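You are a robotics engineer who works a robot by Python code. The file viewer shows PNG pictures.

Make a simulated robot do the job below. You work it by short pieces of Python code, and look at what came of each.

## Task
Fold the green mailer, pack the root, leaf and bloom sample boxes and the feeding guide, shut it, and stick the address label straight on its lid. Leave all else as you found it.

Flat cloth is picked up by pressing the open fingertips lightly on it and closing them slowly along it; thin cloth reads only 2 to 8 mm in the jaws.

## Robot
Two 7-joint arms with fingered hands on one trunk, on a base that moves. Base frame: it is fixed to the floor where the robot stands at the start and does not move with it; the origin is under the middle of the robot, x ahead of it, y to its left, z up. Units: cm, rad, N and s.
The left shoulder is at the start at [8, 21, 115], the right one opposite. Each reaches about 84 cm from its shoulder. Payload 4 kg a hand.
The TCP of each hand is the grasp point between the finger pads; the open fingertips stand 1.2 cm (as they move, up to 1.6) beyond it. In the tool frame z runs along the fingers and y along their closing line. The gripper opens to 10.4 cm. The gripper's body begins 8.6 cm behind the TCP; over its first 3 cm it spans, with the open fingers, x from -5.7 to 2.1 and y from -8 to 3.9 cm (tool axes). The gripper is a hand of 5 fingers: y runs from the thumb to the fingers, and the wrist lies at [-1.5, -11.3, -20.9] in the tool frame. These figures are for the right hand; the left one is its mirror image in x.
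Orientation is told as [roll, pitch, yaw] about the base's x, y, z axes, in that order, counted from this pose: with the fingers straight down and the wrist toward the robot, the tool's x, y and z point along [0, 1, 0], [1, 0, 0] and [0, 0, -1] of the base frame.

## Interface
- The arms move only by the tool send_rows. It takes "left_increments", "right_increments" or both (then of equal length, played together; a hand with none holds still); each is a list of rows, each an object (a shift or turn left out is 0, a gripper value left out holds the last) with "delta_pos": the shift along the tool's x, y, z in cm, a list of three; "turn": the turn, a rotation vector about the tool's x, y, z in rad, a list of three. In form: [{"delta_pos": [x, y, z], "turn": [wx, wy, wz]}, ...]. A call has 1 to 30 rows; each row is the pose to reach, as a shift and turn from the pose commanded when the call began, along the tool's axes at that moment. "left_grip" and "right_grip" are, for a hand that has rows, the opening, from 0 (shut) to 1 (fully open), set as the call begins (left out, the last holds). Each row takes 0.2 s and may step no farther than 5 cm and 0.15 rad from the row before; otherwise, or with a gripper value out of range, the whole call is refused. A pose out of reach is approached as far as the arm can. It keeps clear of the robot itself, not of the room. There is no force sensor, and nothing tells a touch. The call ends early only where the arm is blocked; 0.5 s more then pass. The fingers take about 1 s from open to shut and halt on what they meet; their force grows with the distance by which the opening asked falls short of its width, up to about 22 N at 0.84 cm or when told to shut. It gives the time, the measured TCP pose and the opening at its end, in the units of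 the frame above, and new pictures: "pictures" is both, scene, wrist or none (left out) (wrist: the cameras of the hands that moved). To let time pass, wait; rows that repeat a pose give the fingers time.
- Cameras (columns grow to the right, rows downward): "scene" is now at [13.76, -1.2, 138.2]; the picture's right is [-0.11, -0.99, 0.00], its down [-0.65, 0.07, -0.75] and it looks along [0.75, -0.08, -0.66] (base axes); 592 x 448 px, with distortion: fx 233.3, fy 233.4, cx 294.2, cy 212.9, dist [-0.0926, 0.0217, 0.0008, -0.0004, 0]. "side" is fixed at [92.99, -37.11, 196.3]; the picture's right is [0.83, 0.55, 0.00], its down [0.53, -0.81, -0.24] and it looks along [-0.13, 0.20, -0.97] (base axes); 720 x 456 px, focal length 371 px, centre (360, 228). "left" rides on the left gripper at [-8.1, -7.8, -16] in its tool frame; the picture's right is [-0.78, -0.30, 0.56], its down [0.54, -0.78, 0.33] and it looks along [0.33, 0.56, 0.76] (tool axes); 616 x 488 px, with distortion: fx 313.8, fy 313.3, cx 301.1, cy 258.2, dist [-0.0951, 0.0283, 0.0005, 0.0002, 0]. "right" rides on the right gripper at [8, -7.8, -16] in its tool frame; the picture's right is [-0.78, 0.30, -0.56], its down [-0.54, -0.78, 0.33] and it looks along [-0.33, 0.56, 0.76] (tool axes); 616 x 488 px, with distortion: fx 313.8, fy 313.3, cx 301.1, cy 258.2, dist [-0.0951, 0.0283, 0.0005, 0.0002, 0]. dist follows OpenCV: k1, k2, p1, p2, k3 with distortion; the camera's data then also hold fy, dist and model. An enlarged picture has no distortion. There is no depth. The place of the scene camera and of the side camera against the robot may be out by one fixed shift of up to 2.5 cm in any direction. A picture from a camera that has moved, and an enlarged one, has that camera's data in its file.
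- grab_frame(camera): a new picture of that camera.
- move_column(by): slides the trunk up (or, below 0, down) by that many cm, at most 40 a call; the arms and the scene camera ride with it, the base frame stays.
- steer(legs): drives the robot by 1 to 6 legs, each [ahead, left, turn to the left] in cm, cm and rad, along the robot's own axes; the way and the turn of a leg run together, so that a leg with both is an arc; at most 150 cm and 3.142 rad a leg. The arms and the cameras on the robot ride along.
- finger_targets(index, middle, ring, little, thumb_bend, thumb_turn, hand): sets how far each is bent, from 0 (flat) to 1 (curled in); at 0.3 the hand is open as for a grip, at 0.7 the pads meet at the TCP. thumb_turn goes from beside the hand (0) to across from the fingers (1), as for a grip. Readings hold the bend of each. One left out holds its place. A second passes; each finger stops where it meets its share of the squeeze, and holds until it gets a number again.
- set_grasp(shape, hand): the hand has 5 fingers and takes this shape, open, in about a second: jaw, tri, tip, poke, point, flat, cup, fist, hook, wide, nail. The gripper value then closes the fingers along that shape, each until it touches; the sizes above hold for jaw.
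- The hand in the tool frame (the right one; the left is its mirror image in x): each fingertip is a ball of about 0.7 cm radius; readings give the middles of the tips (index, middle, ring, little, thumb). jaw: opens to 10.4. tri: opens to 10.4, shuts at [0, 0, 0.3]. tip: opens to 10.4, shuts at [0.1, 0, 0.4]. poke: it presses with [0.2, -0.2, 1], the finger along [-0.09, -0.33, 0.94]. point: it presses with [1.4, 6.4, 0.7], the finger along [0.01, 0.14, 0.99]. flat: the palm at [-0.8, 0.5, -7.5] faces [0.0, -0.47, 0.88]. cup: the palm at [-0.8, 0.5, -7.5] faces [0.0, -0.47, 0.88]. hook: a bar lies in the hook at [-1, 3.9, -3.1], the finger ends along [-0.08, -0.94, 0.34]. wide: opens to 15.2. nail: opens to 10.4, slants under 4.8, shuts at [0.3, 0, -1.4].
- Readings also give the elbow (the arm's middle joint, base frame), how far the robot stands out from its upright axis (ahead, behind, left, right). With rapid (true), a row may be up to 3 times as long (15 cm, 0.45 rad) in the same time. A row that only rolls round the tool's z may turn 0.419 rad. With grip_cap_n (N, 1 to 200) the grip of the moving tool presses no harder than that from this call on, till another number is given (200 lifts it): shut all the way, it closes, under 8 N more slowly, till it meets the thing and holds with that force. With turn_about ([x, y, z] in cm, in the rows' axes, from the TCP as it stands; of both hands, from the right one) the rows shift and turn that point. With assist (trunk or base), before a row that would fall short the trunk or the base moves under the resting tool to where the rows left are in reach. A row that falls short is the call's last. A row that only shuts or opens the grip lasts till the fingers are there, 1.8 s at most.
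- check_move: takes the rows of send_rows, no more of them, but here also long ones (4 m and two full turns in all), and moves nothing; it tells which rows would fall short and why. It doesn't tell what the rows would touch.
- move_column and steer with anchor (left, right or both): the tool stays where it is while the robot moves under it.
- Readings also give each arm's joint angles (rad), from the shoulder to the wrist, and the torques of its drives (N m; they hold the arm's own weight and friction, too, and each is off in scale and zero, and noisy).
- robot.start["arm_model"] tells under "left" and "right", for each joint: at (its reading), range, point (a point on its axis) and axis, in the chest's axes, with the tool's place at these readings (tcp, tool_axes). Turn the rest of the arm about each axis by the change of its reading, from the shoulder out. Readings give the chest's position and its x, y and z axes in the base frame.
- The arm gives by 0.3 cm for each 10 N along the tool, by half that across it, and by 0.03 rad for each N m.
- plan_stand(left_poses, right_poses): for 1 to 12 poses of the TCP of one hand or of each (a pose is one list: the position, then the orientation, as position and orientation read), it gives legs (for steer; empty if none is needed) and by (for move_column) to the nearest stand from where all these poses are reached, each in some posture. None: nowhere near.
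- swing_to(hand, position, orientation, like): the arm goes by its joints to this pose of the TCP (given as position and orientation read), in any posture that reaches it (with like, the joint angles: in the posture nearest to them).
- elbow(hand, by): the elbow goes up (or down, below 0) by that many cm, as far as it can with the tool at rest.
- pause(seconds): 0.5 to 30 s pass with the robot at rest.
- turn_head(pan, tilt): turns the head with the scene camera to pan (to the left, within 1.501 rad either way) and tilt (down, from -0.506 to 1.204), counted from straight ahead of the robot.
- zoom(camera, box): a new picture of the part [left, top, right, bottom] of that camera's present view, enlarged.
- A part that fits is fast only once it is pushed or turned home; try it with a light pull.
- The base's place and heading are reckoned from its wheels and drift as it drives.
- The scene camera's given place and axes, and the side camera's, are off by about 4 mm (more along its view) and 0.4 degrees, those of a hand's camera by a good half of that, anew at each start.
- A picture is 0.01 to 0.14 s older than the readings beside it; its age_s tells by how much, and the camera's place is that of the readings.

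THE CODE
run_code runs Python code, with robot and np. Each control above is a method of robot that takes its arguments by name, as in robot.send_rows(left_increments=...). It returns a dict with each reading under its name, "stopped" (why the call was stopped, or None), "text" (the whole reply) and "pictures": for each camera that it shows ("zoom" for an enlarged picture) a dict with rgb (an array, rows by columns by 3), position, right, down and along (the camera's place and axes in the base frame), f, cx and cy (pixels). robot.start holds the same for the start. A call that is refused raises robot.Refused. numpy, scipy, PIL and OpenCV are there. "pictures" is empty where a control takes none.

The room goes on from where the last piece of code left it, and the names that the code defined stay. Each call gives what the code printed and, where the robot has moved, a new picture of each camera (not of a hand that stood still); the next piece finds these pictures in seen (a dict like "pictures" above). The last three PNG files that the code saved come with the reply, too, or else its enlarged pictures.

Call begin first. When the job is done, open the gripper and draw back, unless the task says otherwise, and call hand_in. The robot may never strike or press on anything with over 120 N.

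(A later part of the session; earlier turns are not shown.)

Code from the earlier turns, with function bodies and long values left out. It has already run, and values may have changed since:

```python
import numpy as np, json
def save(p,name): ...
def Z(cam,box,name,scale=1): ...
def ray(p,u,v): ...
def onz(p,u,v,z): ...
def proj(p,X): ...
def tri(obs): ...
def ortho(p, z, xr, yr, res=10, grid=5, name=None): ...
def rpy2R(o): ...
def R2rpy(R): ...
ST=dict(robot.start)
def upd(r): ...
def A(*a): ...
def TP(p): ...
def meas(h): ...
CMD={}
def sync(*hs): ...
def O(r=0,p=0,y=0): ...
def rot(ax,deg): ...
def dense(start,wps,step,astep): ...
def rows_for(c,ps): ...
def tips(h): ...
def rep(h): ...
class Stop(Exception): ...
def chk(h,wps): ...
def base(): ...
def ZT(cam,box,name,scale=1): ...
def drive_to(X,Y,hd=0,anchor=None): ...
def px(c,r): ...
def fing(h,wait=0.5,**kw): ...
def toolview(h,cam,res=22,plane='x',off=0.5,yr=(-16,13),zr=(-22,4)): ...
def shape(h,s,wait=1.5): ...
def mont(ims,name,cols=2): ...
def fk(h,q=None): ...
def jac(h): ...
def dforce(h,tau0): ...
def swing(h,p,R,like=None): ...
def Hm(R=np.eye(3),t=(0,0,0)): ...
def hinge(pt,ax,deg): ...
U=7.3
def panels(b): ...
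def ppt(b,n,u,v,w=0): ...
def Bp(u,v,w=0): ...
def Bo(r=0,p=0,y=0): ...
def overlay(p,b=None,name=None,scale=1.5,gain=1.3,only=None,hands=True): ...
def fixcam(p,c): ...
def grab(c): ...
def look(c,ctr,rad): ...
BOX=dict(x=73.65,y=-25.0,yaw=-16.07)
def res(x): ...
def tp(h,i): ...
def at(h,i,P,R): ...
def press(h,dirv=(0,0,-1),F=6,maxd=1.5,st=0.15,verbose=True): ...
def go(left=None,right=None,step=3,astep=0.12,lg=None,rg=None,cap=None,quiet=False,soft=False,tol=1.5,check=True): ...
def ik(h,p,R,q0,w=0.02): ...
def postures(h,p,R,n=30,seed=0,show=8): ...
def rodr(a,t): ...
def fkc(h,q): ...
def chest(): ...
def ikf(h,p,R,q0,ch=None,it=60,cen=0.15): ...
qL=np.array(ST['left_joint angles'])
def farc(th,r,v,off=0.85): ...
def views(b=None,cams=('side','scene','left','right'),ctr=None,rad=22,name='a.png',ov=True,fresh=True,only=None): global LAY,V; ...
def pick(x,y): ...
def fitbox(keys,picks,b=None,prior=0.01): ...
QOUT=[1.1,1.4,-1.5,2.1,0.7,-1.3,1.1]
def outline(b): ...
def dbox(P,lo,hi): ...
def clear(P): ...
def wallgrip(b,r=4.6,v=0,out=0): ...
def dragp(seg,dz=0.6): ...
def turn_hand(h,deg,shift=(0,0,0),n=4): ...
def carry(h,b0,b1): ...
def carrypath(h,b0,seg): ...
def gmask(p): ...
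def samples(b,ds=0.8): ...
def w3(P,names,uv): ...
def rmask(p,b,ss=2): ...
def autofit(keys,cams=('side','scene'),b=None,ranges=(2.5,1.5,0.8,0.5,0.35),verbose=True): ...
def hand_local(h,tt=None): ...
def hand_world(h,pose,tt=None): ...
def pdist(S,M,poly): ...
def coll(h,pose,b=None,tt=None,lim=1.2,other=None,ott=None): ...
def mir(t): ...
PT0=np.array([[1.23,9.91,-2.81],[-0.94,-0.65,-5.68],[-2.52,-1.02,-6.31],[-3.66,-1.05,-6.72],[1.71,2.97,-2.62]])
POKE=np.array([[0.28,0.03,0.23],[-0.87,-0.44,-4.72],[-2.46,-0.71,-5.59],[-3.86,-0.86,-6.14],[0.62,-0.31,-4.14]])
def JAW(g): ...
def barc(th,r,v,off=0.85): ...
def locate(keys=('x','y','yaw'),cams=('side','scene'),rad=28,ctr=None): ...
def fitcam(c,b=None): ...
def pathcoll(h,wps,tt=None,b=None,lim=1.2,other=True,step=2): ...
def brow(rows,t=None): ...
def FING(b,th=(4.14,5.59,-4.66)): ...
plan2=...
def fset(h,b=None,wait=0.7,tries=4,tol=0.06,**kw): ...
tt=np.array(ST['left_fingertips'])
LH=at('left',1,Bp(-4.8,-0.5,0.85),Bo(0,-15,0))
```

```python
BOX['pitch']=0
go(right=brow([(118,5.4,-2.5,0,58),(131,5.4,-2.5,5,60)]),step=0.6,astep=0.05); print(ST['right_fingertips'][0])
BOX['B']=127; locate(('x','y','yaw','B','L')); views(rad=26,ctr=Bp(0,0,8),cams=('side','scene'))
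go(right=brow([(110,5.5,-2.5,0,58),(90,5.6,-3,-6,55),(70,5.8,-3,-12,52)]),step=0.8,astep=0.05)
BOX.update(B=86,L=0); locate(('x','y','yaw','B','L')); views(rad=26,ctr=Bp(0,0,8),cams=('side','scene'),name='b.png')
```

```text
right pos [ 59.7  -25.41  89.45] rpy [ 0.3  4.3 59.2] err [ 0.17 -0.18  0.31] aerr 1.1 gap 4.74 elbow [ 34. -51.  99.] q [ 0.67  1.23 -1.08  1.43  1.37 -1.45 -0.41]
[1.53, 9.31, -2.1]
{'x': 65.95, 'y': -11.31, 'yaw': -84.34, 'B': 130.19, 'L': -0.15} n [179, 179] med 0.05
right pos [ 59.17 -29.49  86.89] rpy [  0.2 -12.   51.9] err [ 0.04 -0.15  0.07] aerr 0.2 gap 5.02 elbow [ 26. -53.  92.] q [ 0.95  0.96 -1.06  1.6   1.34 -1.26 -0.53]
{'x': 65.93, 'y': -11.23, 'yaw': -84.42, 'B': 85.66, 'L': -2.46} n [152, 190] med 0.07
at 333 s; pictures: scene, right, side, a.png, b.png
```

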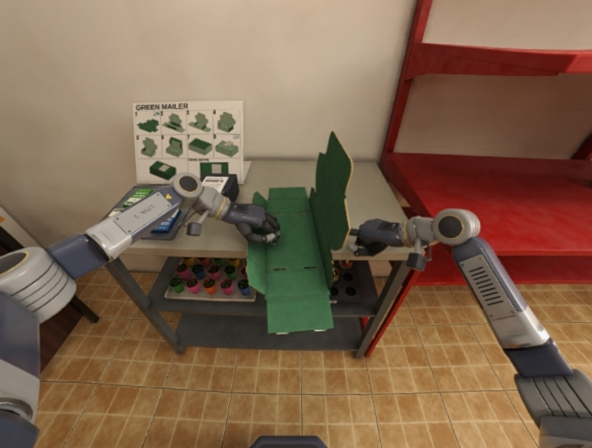

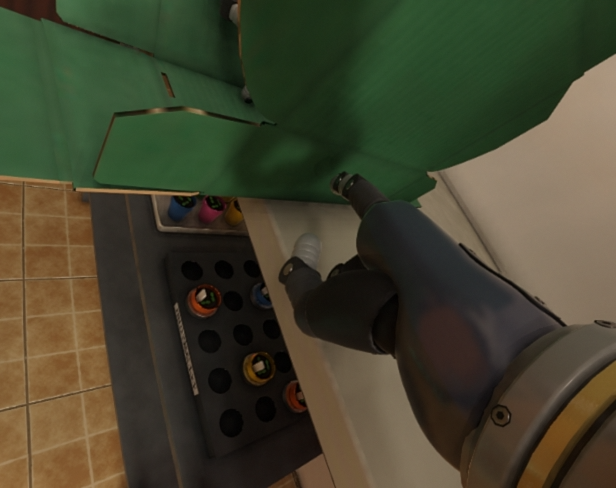

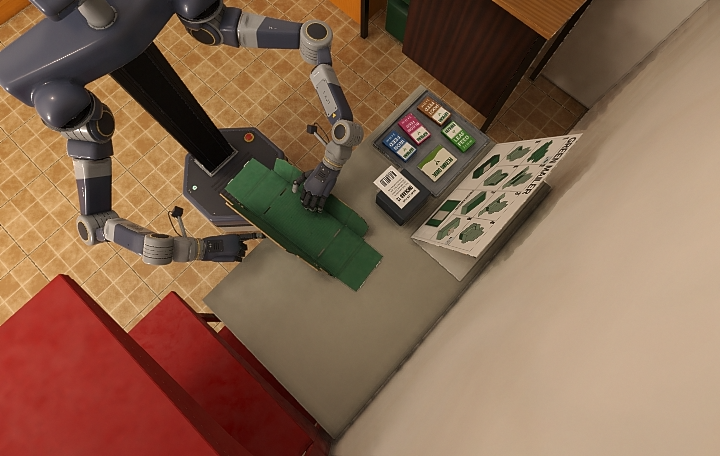

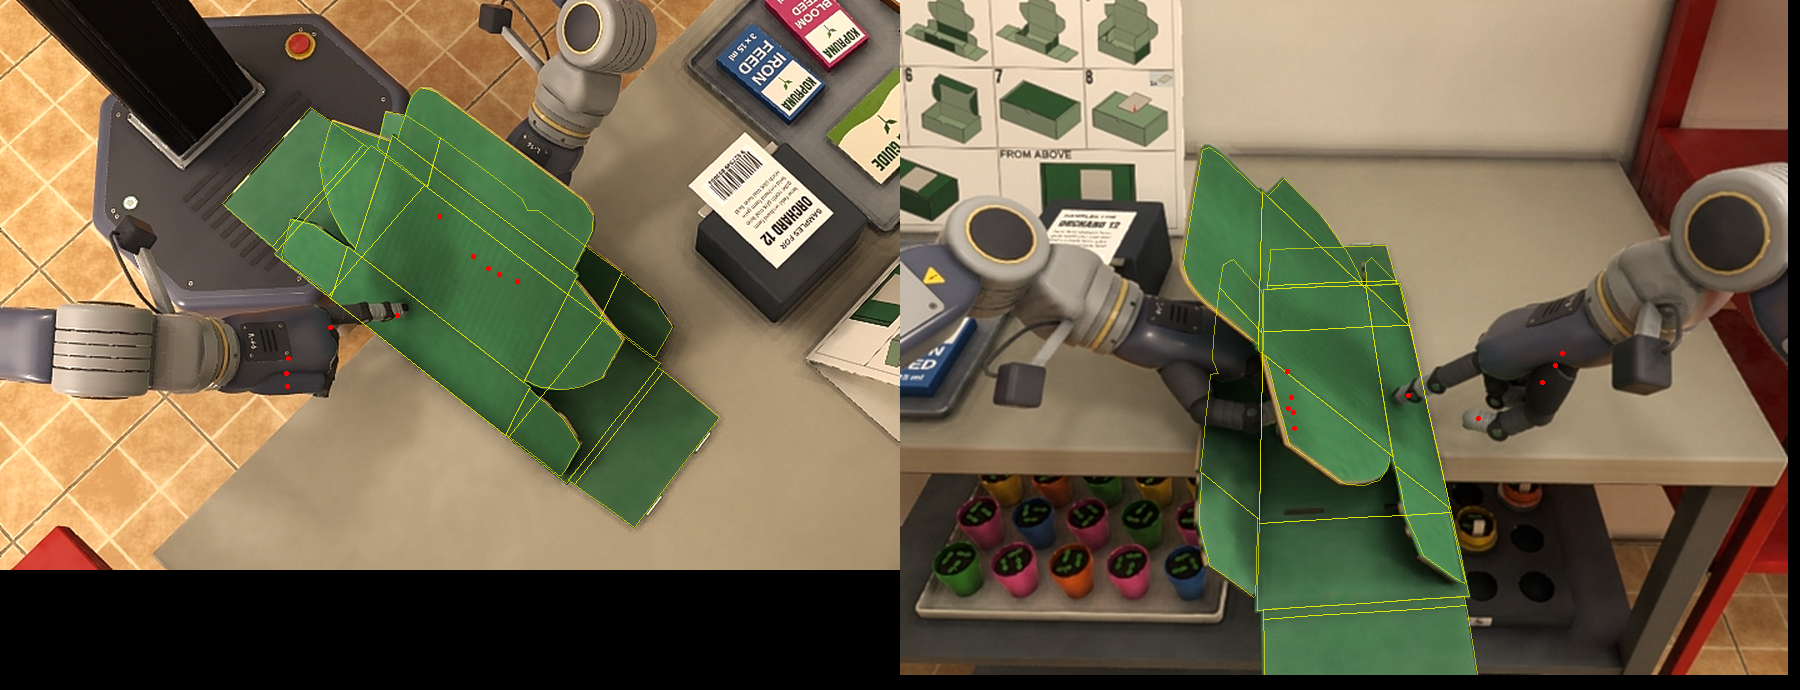

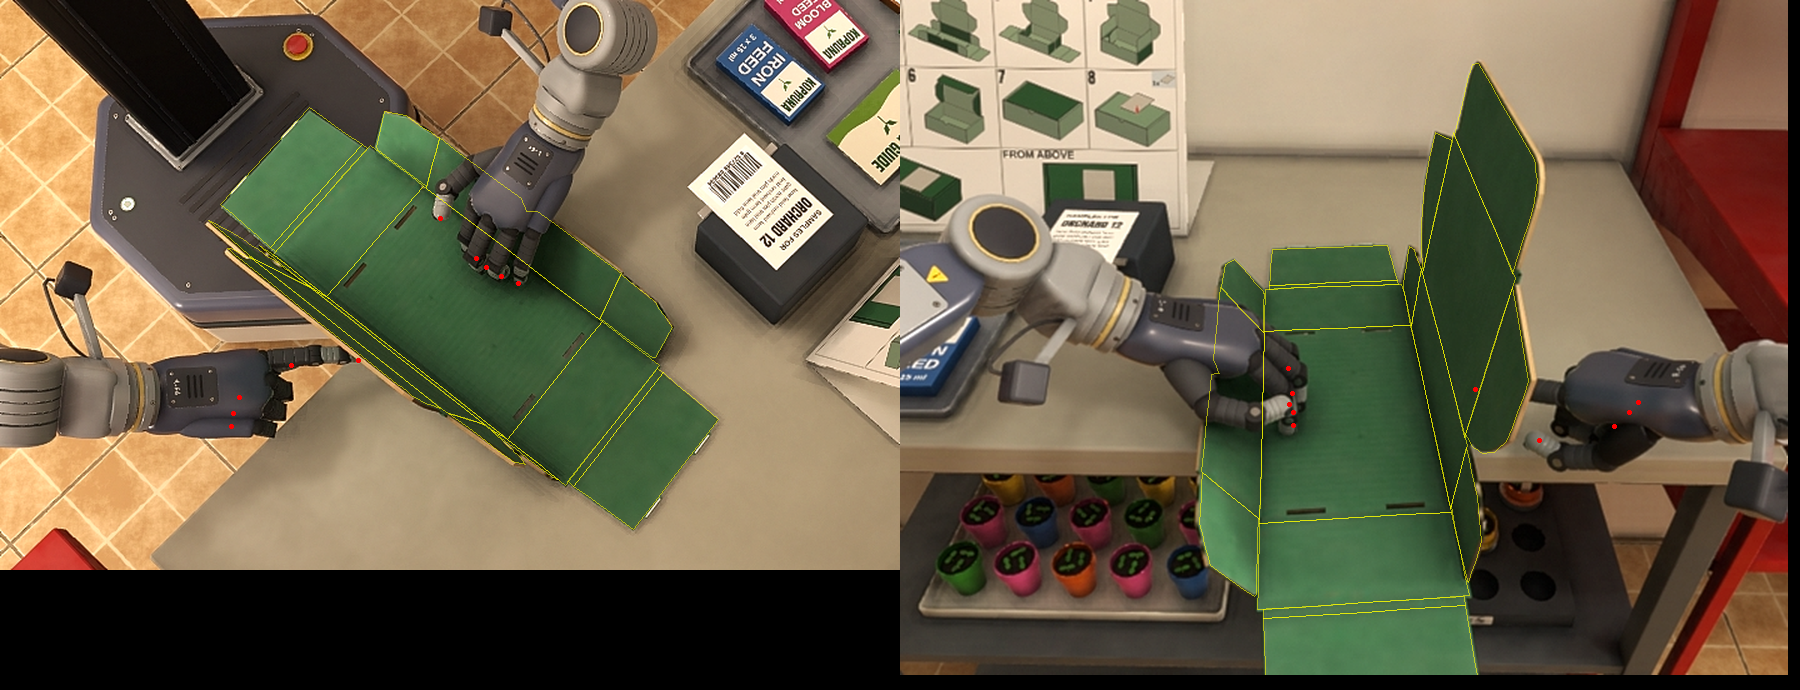

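```python
go(right=[at('right',0,Bp(14,-8,8),O(0,-12,52)),at('right',0,A(54,-42,104),O(0,-15,35))],step=2)
p,R=CMD['left']; go(left=[(p+A(0,0,2),R),(p+A(0,0,12),R)],step=1.5)
shape('left','jaw',1.5)
go(left=CMD['left'],lg=0.42,quiet=True); upd(robot.pause(seconds=0.5))
locate(('x','y','yaw','B','L','F'))
w=[wallgrip(BOX,v=-1.5,out=7),wallgrip(BOX,v=-1.5)]
pathcoll('left',w)
path=[(BOX['x'],BOX['y'],BOX['yaw']),(65.9,-15,-72),(65.5,-19.3,-52),(65.3,-19.3,-25),(65.4,-18.5,0)]
for a,b in zip(path[:-1],path[1:]):
    for t in(0.5,1):
        x=A(*a)*(1-t)+A(*b)*t; print(x,clear(outline(dict(BOX,x=x[0],y=x[1],yaw=x[2]))))
views(rad=26,ctr=Bp(0,0,8),cams=('side','scene'))
```

```text
right pos [ 47.46 -47.76  99.12] rpy [  0.5 -14.8  34.6] err [-0.09  0.14 -0.1 ] aerr 0.6 gap 5.02 elbow [ 15. -59.  94.] q [ 1.48  1.09 -0.78  1.79  1.63 -1.59 -0.46]
left pos [63.54 -3.95 97.97] rpy [  0.2 -14.8 -83.9] err [0.   0.07 0.17] aerr 0.4 gap 5.13 elbow [ 37.  27. 110.] q [ 0.56  1.62 -1.42  1.02 -0.83  1.25  2.05]
{'x': 65.97, 'y': -11.29, 'yaw': -84.47, 'B': 86.04, 'L': -2.82, 'F': 54.72} n [156, 190] med 0.06
  7 [63.52 -1.52 90.06] TABLE-thumbT 1.2
[ 65.94 -13.14 -78.23] {'holder': 7.2, 'label': 9.2, 'card': 8.5, 'shelf': 27.3, 'tray': 21.5, 'table': 0.1, 'upper': 25.5}
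[ 65.9 -15.  -72. ] {'holder': 7.7, 'label': 9.7, 'card': 8.3, 'shelf': 23.7, 'tray': 21.8, 'table': 0.1, 'upper': 23.0}
[ 65.7  -17.15 -62.  ] {'holder': 7.0, 'label': 9.8, 'card': 8.7, 'shelf': 17.6, 'tray': 21.0, 'table': 0.1, 'upper': 20.3}
[ 65.5 -19.3 -52. ] {'holder': 6.0, 'label': 9.8, 'card': 10.9, 'shelf': 11.4, 'tray': 20.0, 'table': 0.1, 'upper': 17.9}
[ 65.4 -19.3 -38.5] {'holder': 3.1, 'label': 7.4, 'card': 10.9, 'shelf': 7.4, 'tray': 16.7, 'table': 0.1, 'upper': 18.0}
[ 65.3 -19.3 -25. ] {'holder': 4.0, 'label': 7.1, 'card': 11.0, 'shelf': 5.5, 'tray': 14.8, 'table': 0.1, 'upper': 18.8}
[ 65.35 -18.9  -12.5 ] {'holder': 2.8, 'label': 7.0, 'card': 14.6, 'shelf': 5.4, 'tray': 13.9, 'table': 0.1, 'upper': 20.0}
[ 65.4 -18.5   0. ] {'holder': 6.0, 'label': 6.6, 'card': 19.7, 'shelf': 6.6, 'tray': 14.3, 'table': 0.1, 'upper': 21.3}
at 344 s; pictures: scene, right, left, side, a.png
```

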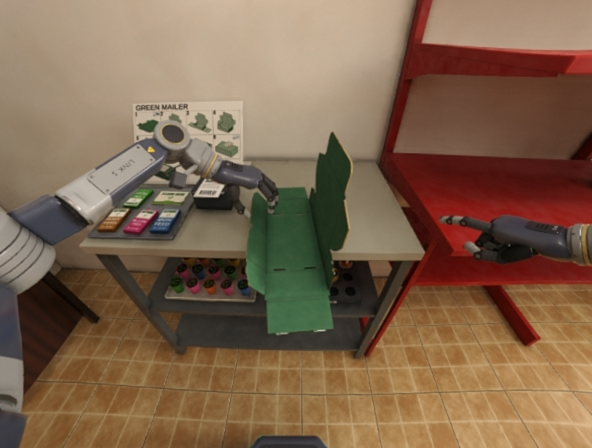

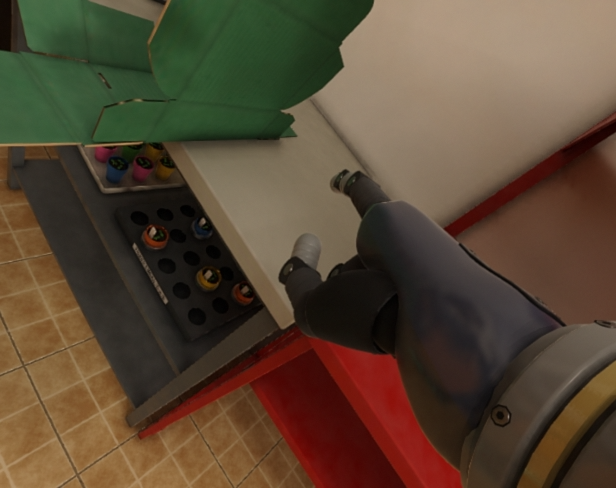

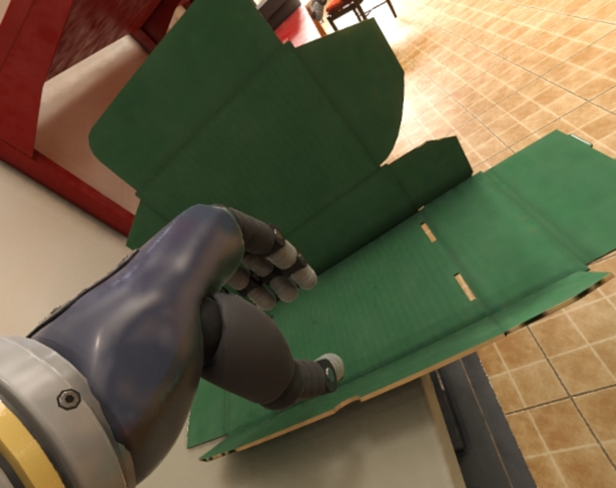

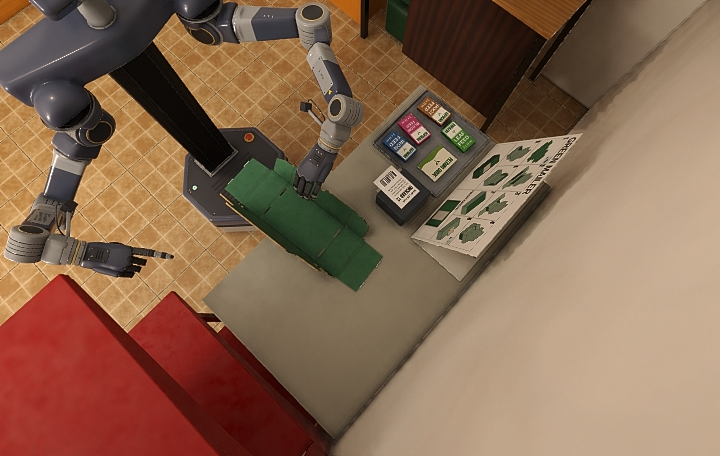

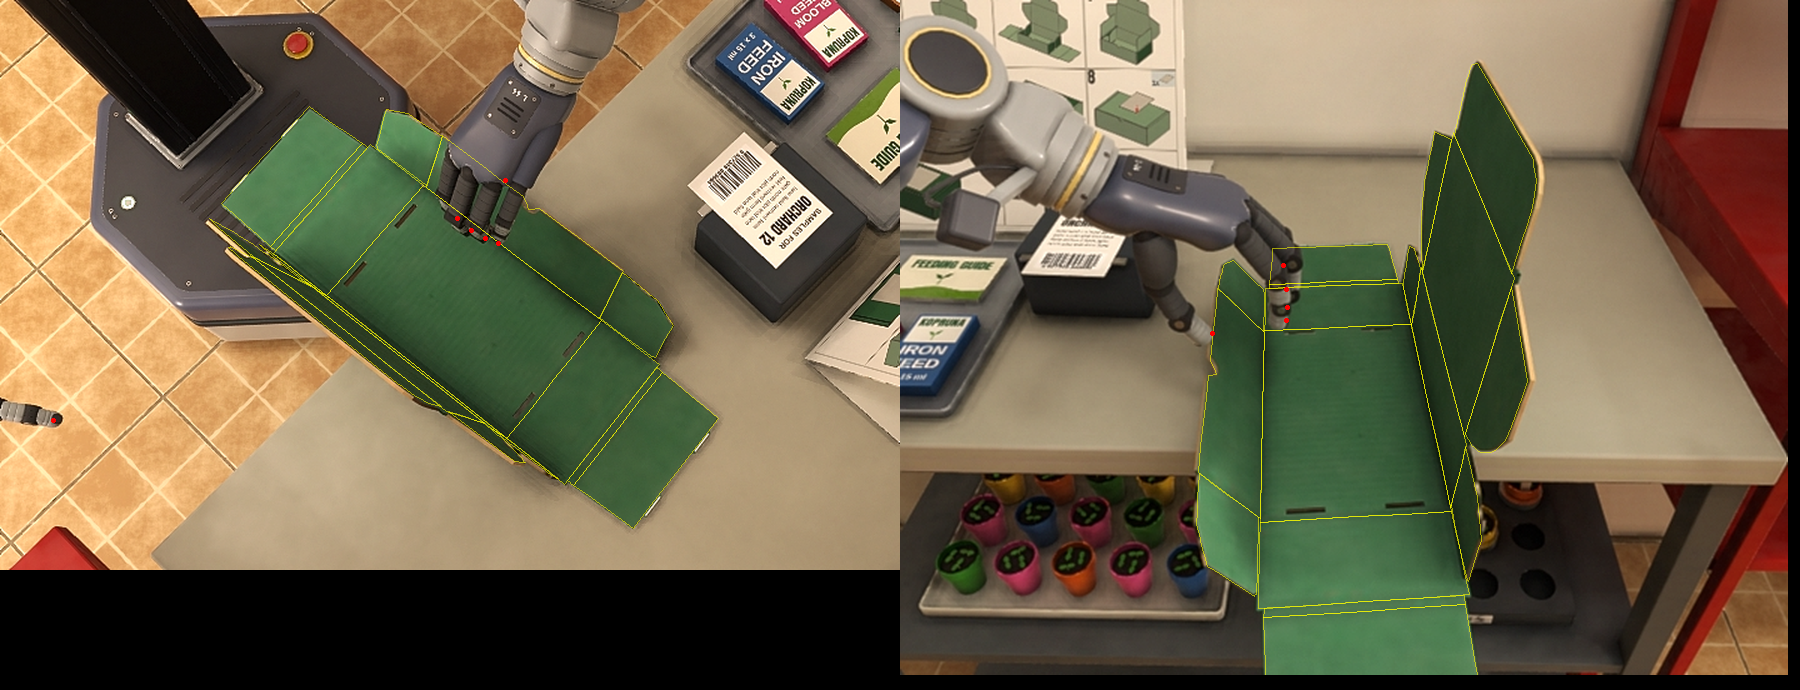

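```python
def wallgrip(b,r=4.8,v=0,out=0,pt=None):
    R=rot('z',b['yaw'])@O(0,-(90-b['F']) if pt is None else pt,0)
    return (ppt(b,'F',-U-r,v)-R[:,2]*out,R)
w=[wallgrip(BOX,v=-1.5,out=7,pt=-28),wallgrip(BOX,v=-1.5,pt=-28)]
pathcoll('left',w)
go(left=w,step=1.5)
go(left=CMD['left'],lg=0.0); upd(robot.pause(seconds=0.7))
go(left=(CMD['left'][0]+A(0,0,0.5),CMD['left'][1]))
locate(('x','y','yaw','B','F'))
CMD0=dict(CMD); b0=(BOX['x'],BOX['y'],BOX['yaw'])
go(left=carrypath('left',b0,path[1:3]),step=0.8,astep=0.04)
BOX.update(x=65.5,y=-19.3,yaw=-52); locate(('x','y','yaw','B','F','z'))
views(rad=26,ctr=Bp(0,0,8),cams=('side','scene'))
```

```text
left pos [63.41 -1.41 90.23] rpy [  0.1 -28.  -84.5] err [-0.09 -0.    0.01] aerr 0.1 gap 4.26 elbow [ 35.  29. 102.] q [ 0.66  1.34 -1.38  0.98 -0.77  1.23  1.76]
left pos [63.4  -1.38 90.27] rpy [  0.2 -28.  -84.6] err [-0.11  0.03  0.05] aerr 0.2 gap 0.27 elbow [ 35.  29. 102.] q [ 0.66  1.34 -1.38  0.98 -0.77  1.23  1.76]
left pos [63.35 -1.5  90.82] rpy [  0.1 -28.  -84.5] err [-0.16 -0.09  0.1 ] aerr 0.1 gap 0.14 elbow [ 35.  29. 103.] q [ 0.66  1.35 -1.38  0.99 -0.77  1.23  1.77]
{'x': 66.67, 'y': -10.44, 'yaw': -79.08, 'B': 84.17, 'F': 55.43} n [160, 197] med 0.06
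left pos [ 58.57 -12.55  90.85] rpy [  0.1 -27.8 -57.3] err [-0.    0.15  0.13] aerr 0.2 gap 0.02 elbow [ 35.  29. 115.] q [ 0.67  1.74 -1.92  1.7  -1.15  0.07  2.84]
{'x': 65.15, 'y': -19.28, 'yaw': -55.32, 'B': 83.83, 'F': 58.99, 'z': 86.37} n [168, 189] med 0.04
at 354 s; pictures: scene, left, side, a.png
```

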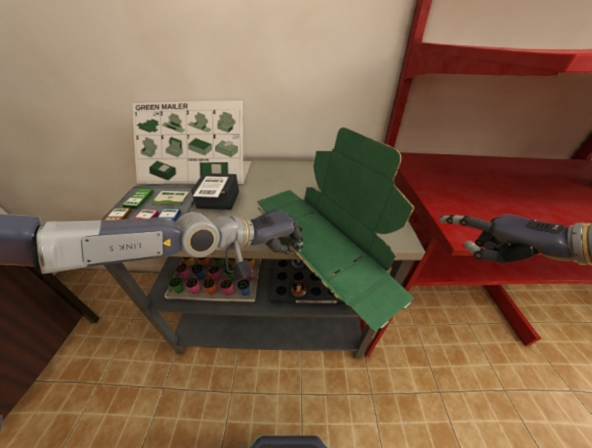

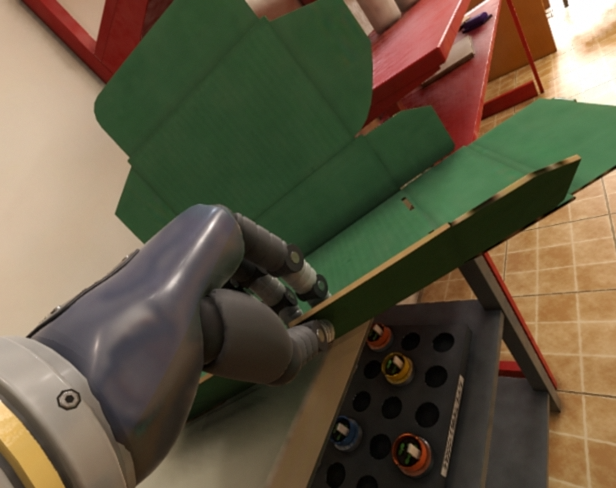

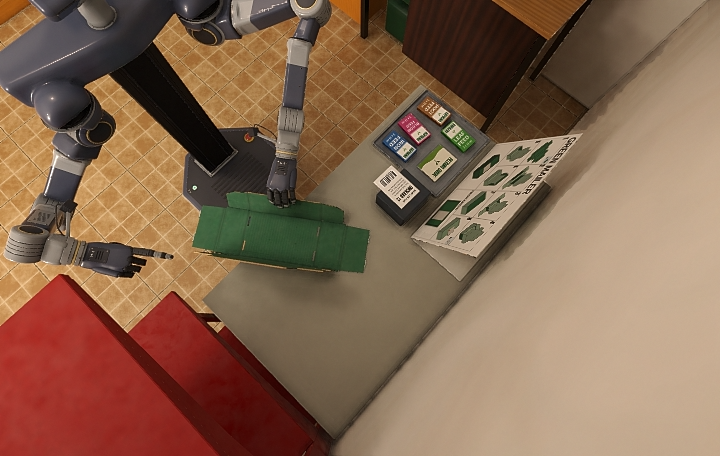

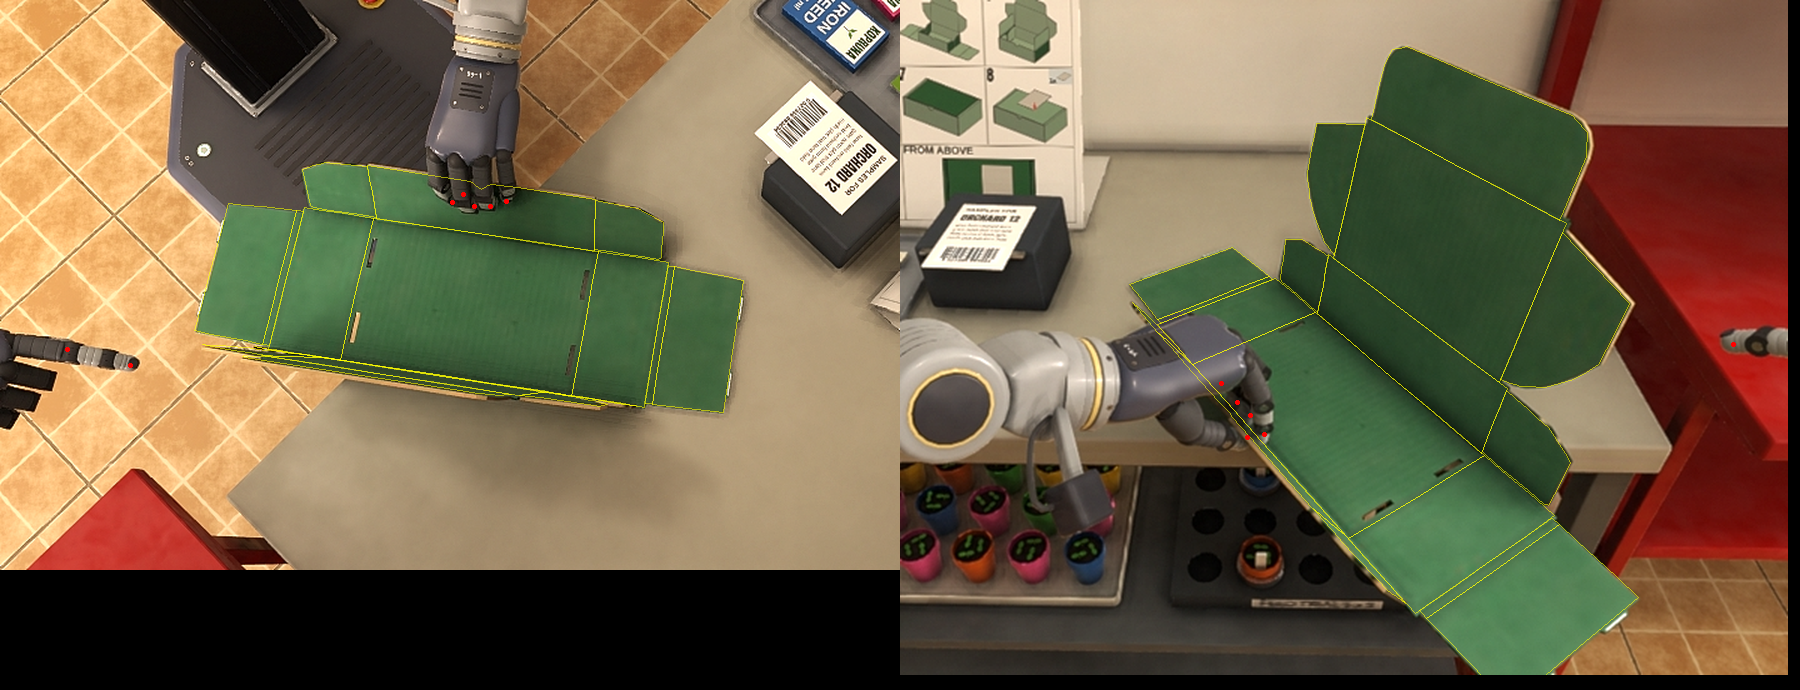

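```python
CMD0=dict(CMD); b0=(BOX['x'],BOX['y'],BOX['yaw'])
go(left=carrypath('left',b0,[(65.3,-19.3,-40),(65.3,-19.3,-25),(65.4,-18.5,-8),(65.6,-17.5,0)]),step=0.8,astep=0.04)
go(left=(CMD['left'][0]+A(0,0,-0.4),CMD['left'][1]))
go(left=CMD['left'],lg=0.4); upd(robot.pause(seconds=0.5))
p,R=CMD['left']; go(left=(p-R[:,2]*7,R),step=1.5)
BOX.update(x=65.6,y=-17.5,yaw=0,z=86.3); locate(('x','y','yaw','B','L','F'))
views(rad=26,ctr=Bp(0,0,8),cams=('side','scene'))
```

```text
left pos [ 56.22 -19.14  90.91] rpy [ -0.2 -27.8  -2. ] err [-0.22  0.02  0.19] aerr 0.2 gap 0.11 elbow [ 43.  13. 107.] q [ 0.03  1.48 -1.68  1.75  0.34 -1.63  1.71]
left pos [ 56.27 -19.14  90.56] rpy [ -0.1 -28.   -2.1] err [-0.17  0.02  0.24] aerr 0.1 gap 0.11 elbow [ 43.  13. 107.] q [ 0.03  1.48 -1.69  1.75  0.33 -1.63  1.71]
left pos [ 56.24 -19.08  90.36] rpy [ -0.1 -28.   -2.2] err [-0.2   0.09  0.04] aerr 0.2 gap 4.0 elbow [ 43.  12. 106.] q [ 0.03  1.48 -1.69  1.75  0.33 -1.63  1.71]
left pos [ 52.9  -18.96  96.48] rpy [ -0.1 -27.8  -2.2] err [-0.26  0.09 -0.02] aerr 0.3 gap 4.0 elbow [ 43.  12. 109.] q [ 0.01  1.59 -1.55  1.86  0.46 -1.78  1.66]
{'x': 65.96, 'y': -16.15, 'yaw': 4.0, 'B': 77.25, 'L': 2.71, 'F': 55.2} n [288, 156] med 0.03
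at 366 s; pictures: scene, left, side, a.png
```

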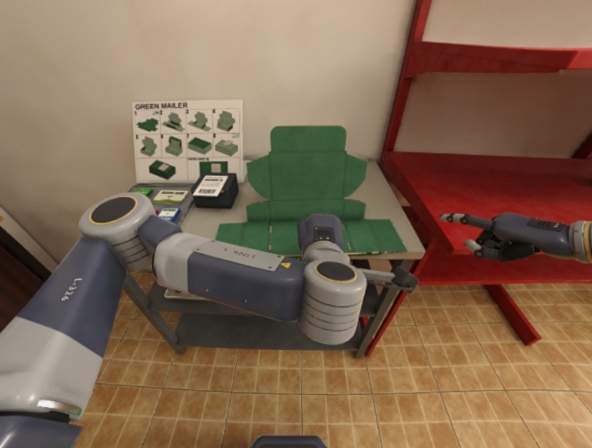

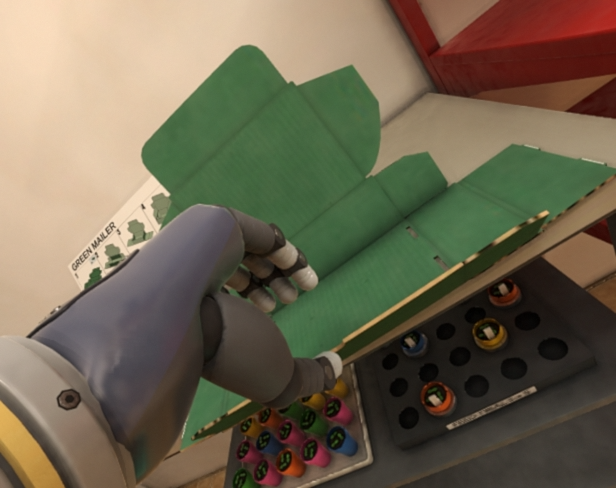

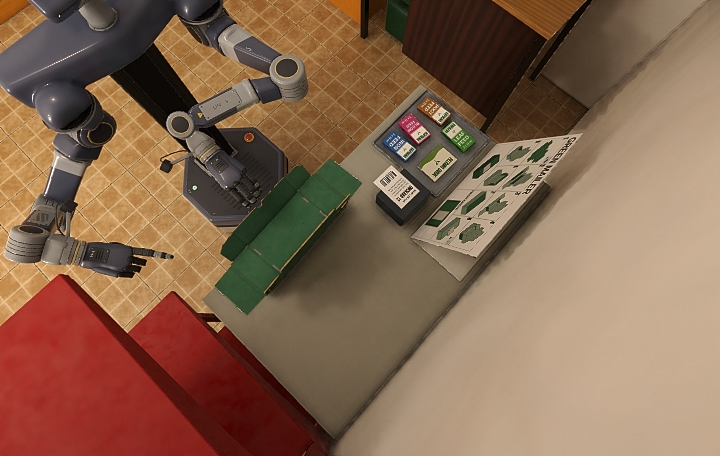

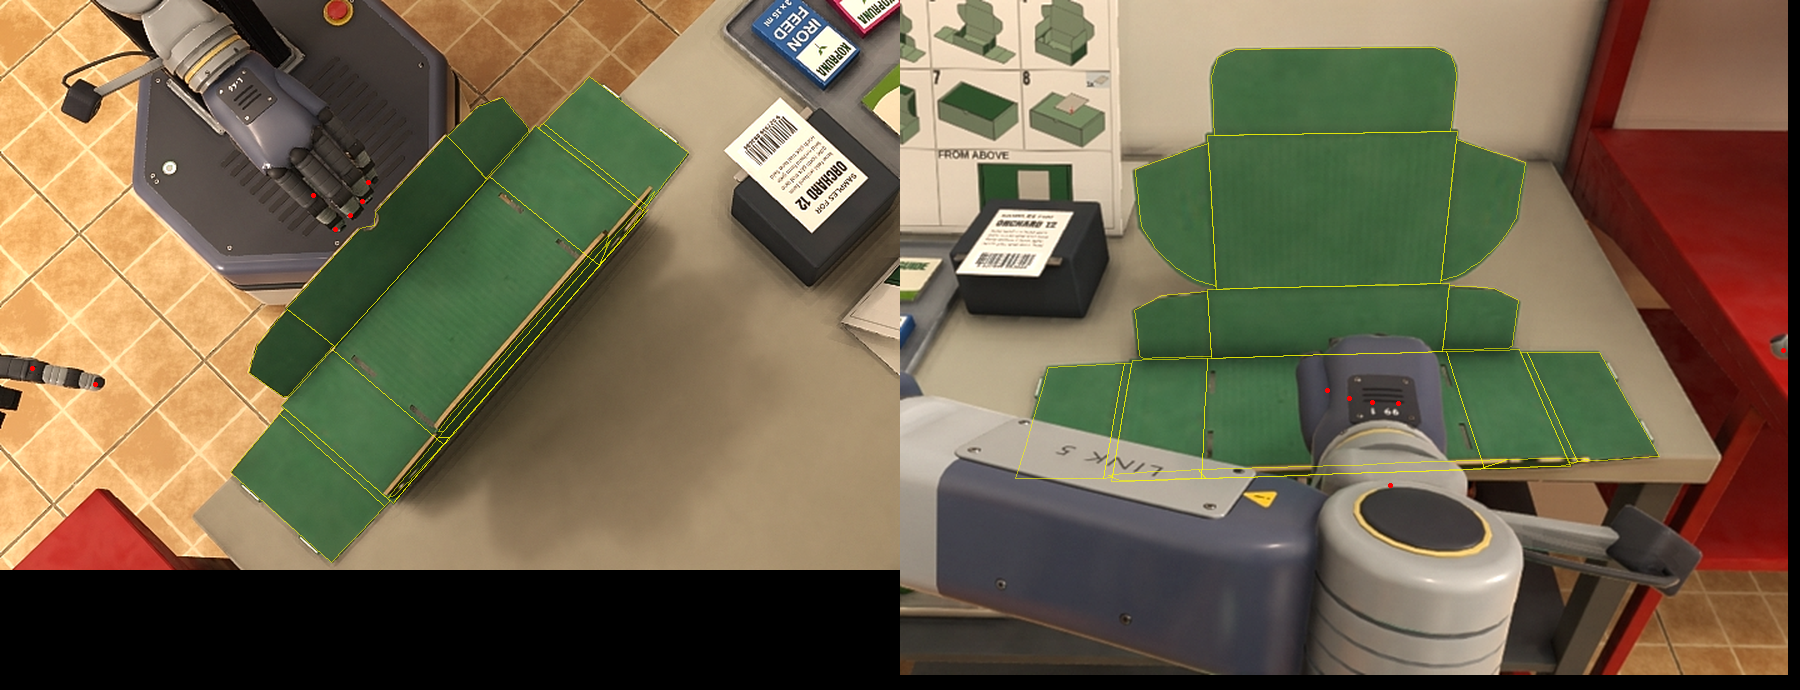

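```python
go(left=(A(52,2,102),O(0,-20,-20)))
BOX['L']=0
for i in range(4):
    locate(('B','F'),cams=('side','scene','left')); print(ST['clock']); upd(robot.pause(seconds=5))
views(rad=24,ctr=Bp(0,0,8))
```

```text
left pos [ 51.9    2.03 102.2 ] rpy [  0.2 -20.2 -20.1] err [-0.1   0.03  0.2 ] aerr 0.3 gap 4.0 elbow [ 27.  36. 108.] q [ 1.04  1.56 -1.12  2.18  1.12 -1.23  0.81]
{'B': 77.13, 'F': 55.31} n [439, 171, 245] med 0.03
368.2
{'B': 77.13, 'F': 55.28} n [440, 172, 246] med 0.04
373.2
{'B': 77.12, 'F': 55.26} n [438, 172, 246] med 0.03
378.2
{'B': 77.12, 'F': 55.37} n [437, 172, 246] med 0.03
383.2
at 388 s; pictures: scene, left, side, a.png
```

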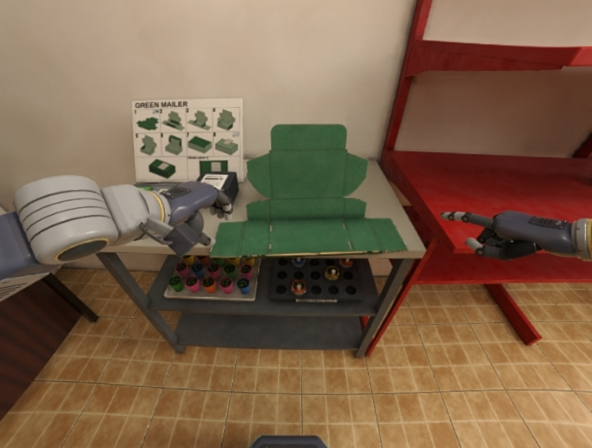

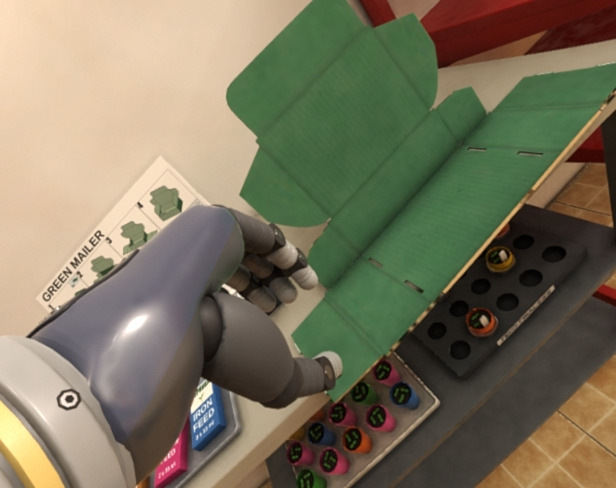

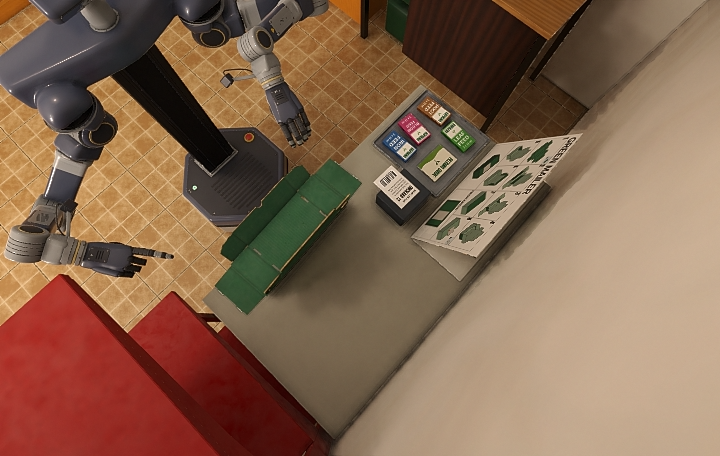

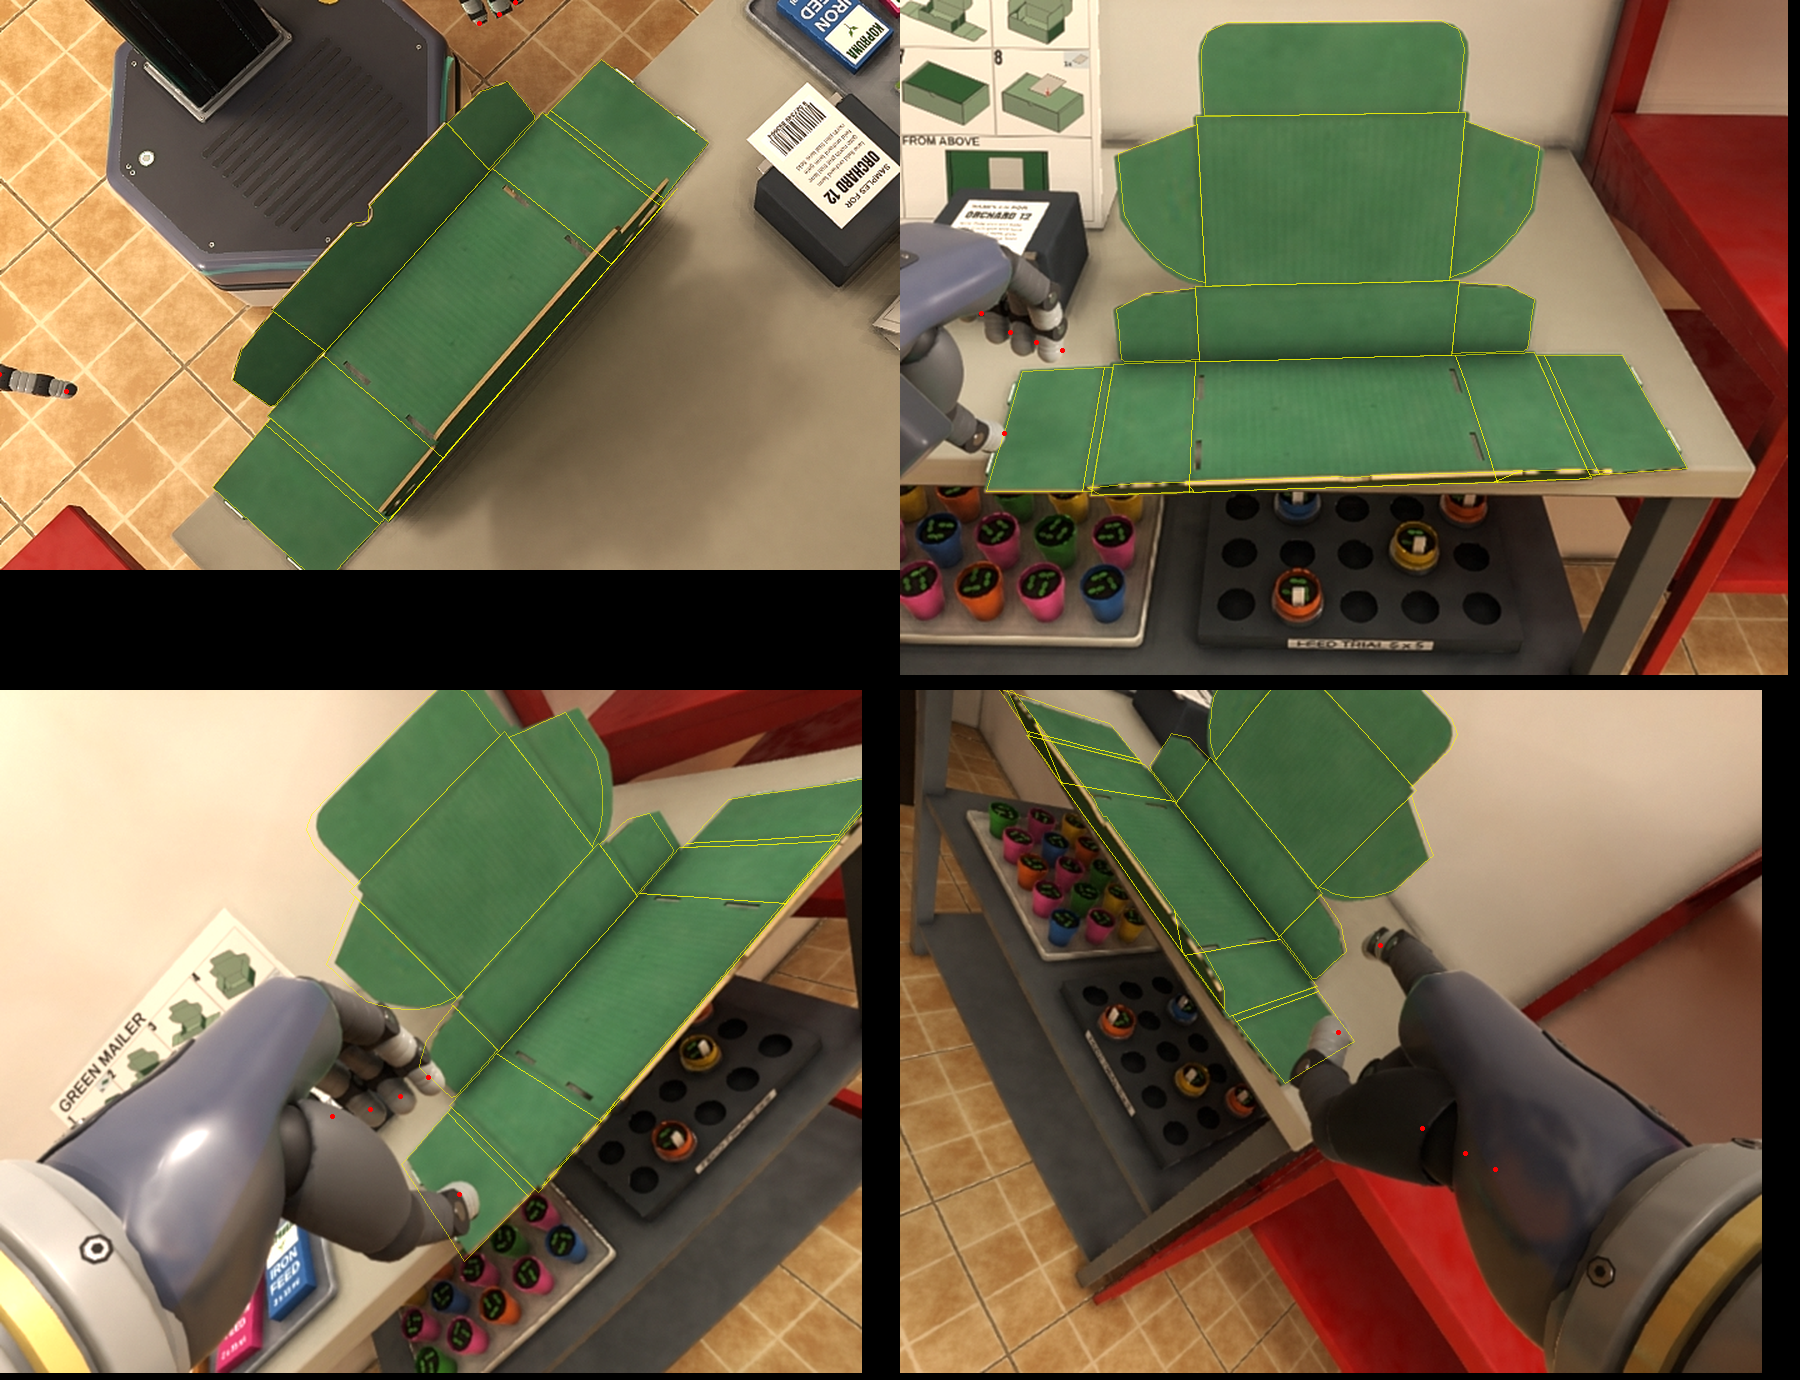

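```python
BOX['L']=0
def brow2(rows,t=None): return [at('right',PT0[0] if t is None else t,barc(th,r_,v),Bo(rl,pt,yw)) for th,r_,v,rl,pt,yw in rows]
plan3=[(60,5.6,-7.5,0,-18,100),(77,5.6,-7.5,0,-18,100),(92,5.6,-7,0,-14,100),(108,5.6,-6,0,-8,98),(125,5.6,-5,0,0,92),(146,5.5,-5,0,6,85)]
LH=(Bp(-2.5,-1,1.0),Bo(0,0,-40))
q=np.array(QOUT)
for row,ps in zip(plan3,brow2(plan3)):
    s=''
    for bx in(15,19,22): q1,e,m,el=ikf('right',*ps,q,(A(bx,-14,109),0)); s+=' [%d e%.1f m%.2f]'%(bx,e,m)
    b=dict(BOX,B=max(77,row[0]))
    print(row[0],s,el.round(0),coll('right',ps,b,PT0,other=LH,ott=mir(JAW(.12))),'| L',coll('left',LH,b,mir(JAW(.12))) if row[0]<110 else '')
print(ikf('left',*LH,qL,(A(19,-14,109),0)))
```

```text
60  [15 e61.3 m0.00] [19 e16.9 m0.00] [22 e0.0 m0.22] [ 56. -47. 102.] TABLE-thumb2 0.7 | L base-middleT -0.2; base-middle2 0.1; TABLE-middleT -0.0
77  [15 e45.5 m0.00] [19 e0.0 m0.04] [22 e0.0 m0.26] [ 55. -50. 102.] B-indexT 0.0; B-index2 -0.0; L-indexT 0.9; L-index2 -0.0; EBr-thumbT 1.2; EBr-index1 0.4; Dr-index2 0.1 | L base-middleT -0.2; base-middle2 0.1; TABLE-middleT -0.0
92  [15 e20.6 m0.00] [19 e0.0 m0.24] [22 e0.0 m0.32] [ 54. -52. 102.] B-indexT 0.0; B-index2 0.2; L-indexT 0.9; L-index2 0.3; EBr-thumbT 0.7; EBr-thumb2 0.8; Dr-index1 0.7 | L base-middleT -0.2; base-middle2 0.1; TABLE-middleT -0.0
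108  [15 e0.0 m0.26] [19 e0.0 m0.36] [22 e0.0 m0.40] [ 52. -54. 103.] B-indexT 0.0; B-index2 0.4; L-indexT 0.9; L-index2 0.6; EBr-thumbT 0.1; EBr-thumb2 0.2 | L base-middleT -0.2; base-middle2 0.1; TABLE-middleT -0.0
125  [15 e0.0 m0.42] [19 e0.0 m0.47] [22 e0.0 m0.50] [ 50. -56. 104.] B-indexT 0.0; B-index2 0.5; L-indexT 0.9; L-index2 0.8; EBr-thumbT -0.3; EBr-thumb2 -0.2; HAND indexT-middle1 3.0 | L 
146  [15 e0.0 m0.51] [19 e0.0 m0.54] [22 e0.0 m0.56] [ 48. -58. 104.] B-indexT 0.0; B-index2 0.7; L-thumbT 0.9; L-index2 1.1; EBr-thumbT -0.1; EBr-thumb2 -0.1; Dr-thumbT 0.5; Dr-thumb2 0.8; HAND indexT-middle1 1.7 | L 
(array([ 0.39,  1.33, -1.42,  1.85,  0.92, -1.32,  0.81]), np.float64(2.0154326049079245e-14), np.float64(0.6906209887689656), array([ 52.88,  19.83, 101.79]))
at 388 s; pictures: none, as the robot has not moved
```

```python
PT1=np.array([PT0[0],POKE[1],POKE[2],POKE[3],POKE[4]])
plan3=[(60,5.6,-7.5,0,-15,102),(77,5.6,-7.5,0,-15,103),(92,5.6,-7,0,-10,104),(108,5.6,-6,0,-2,104),(125,5.6,-5.5,0,6,103),(146,5.5,-5.5,0,16,100)]
for row,ps in zip(plan3,brow2(plan3)):
    s=''
    for bx in(22,24): q1,e,m,el=ikf('right',*ps,q,(A(bx,-14,109),0)); s+=' [%d e%.1f m%.2f]'%(bx,e,m)
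    b=dict(BOX,B=max(77,row[0]))
    print(row[0],s,el.round(0),coll('right',ps,b,PT1))
shape('right','poke',1); fset('right',index=0.0)
go(left=(A(44,14,104),O(0,-10,-30)),right=at('right',0,A(50,-30,106),O(0,-10,70)),lg=0.12)
print(ST['stands out'])
```

```text
60  [22 e0.0 m0.20] [24 e0.0 m0.26] [ 57. -50. 102.] TABLE-thumb2 0.7
77  [22 e0.0 m0.22] [24 e0.0 m0.27] [ 56. -51. 102.] B-indexT 0.0; B-index2 0.0; L-indexT 0.9; L-index2 0.0; EBr-index1 0.6; Dr-index2 0.2
92  [22 e0.0 m0.27] [24 e0.0 m0.31] [ 56. -52. 104.] B-indexT 0.0; B-index2 0.2; L-indexT 0.9; L-index2 0.4; Dr-index1 0.9
108  [22 e0.0 m0.34] [24 e0.0 m0.37] [ 55. -54. 105.] B-indexT 0.0; B-index2 0.4; L-indexT 0.9; L-index2 0.6
125  [22 e0.0 m0.40] [24 e0.0 m0.42] [ 54. -55. 107.] B-indexT 0.0; B-index2 0.6; L-indexT 0.9; L-index2 0.9
146  [22 e0.0 m0.43] [24 e0.0 m0.44] [ 54. -55. 109.] B-indexT 0.0; B-index2 0.9; L-indexT 1.0; L-index2 1.2
right bend [0.42, 0.93, 0.95, 0.96, 1.0, 1.0] tips [[0.68, 3.64, 0.84], [-0.88, -0.44, -4.71], [-2.51, -0.62, -5.57], [-3.8, -0.95, -6.15], [0.58, -0.33, -4.12]]
left pos [ 43.9   14.01 103.89] rpy [ -0.2 -10.3 -29.9] err [-0.1   0.01 -0.11] aerr 0.3 gap 1.41 elbow [ 14.  39. 104.] q [ 1.47  1.45 -0.85  2.09  1.75 -1.43  0.12]
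right pos [ 49.59 -33.95 106.24] rpy [  0.3 -10.2  69.8] err [ 0.23 -0.22  0.04] aerr 0.4 gap 7.32 elbow [ 28. -58. 103.] q [ 1.01  1.41 -0.74  1.58  1.91 -1.72 -0.52]
[50.4, 27.0, 57.4, 53.7]
at 398 s; pictures: scene, right, left, side
```

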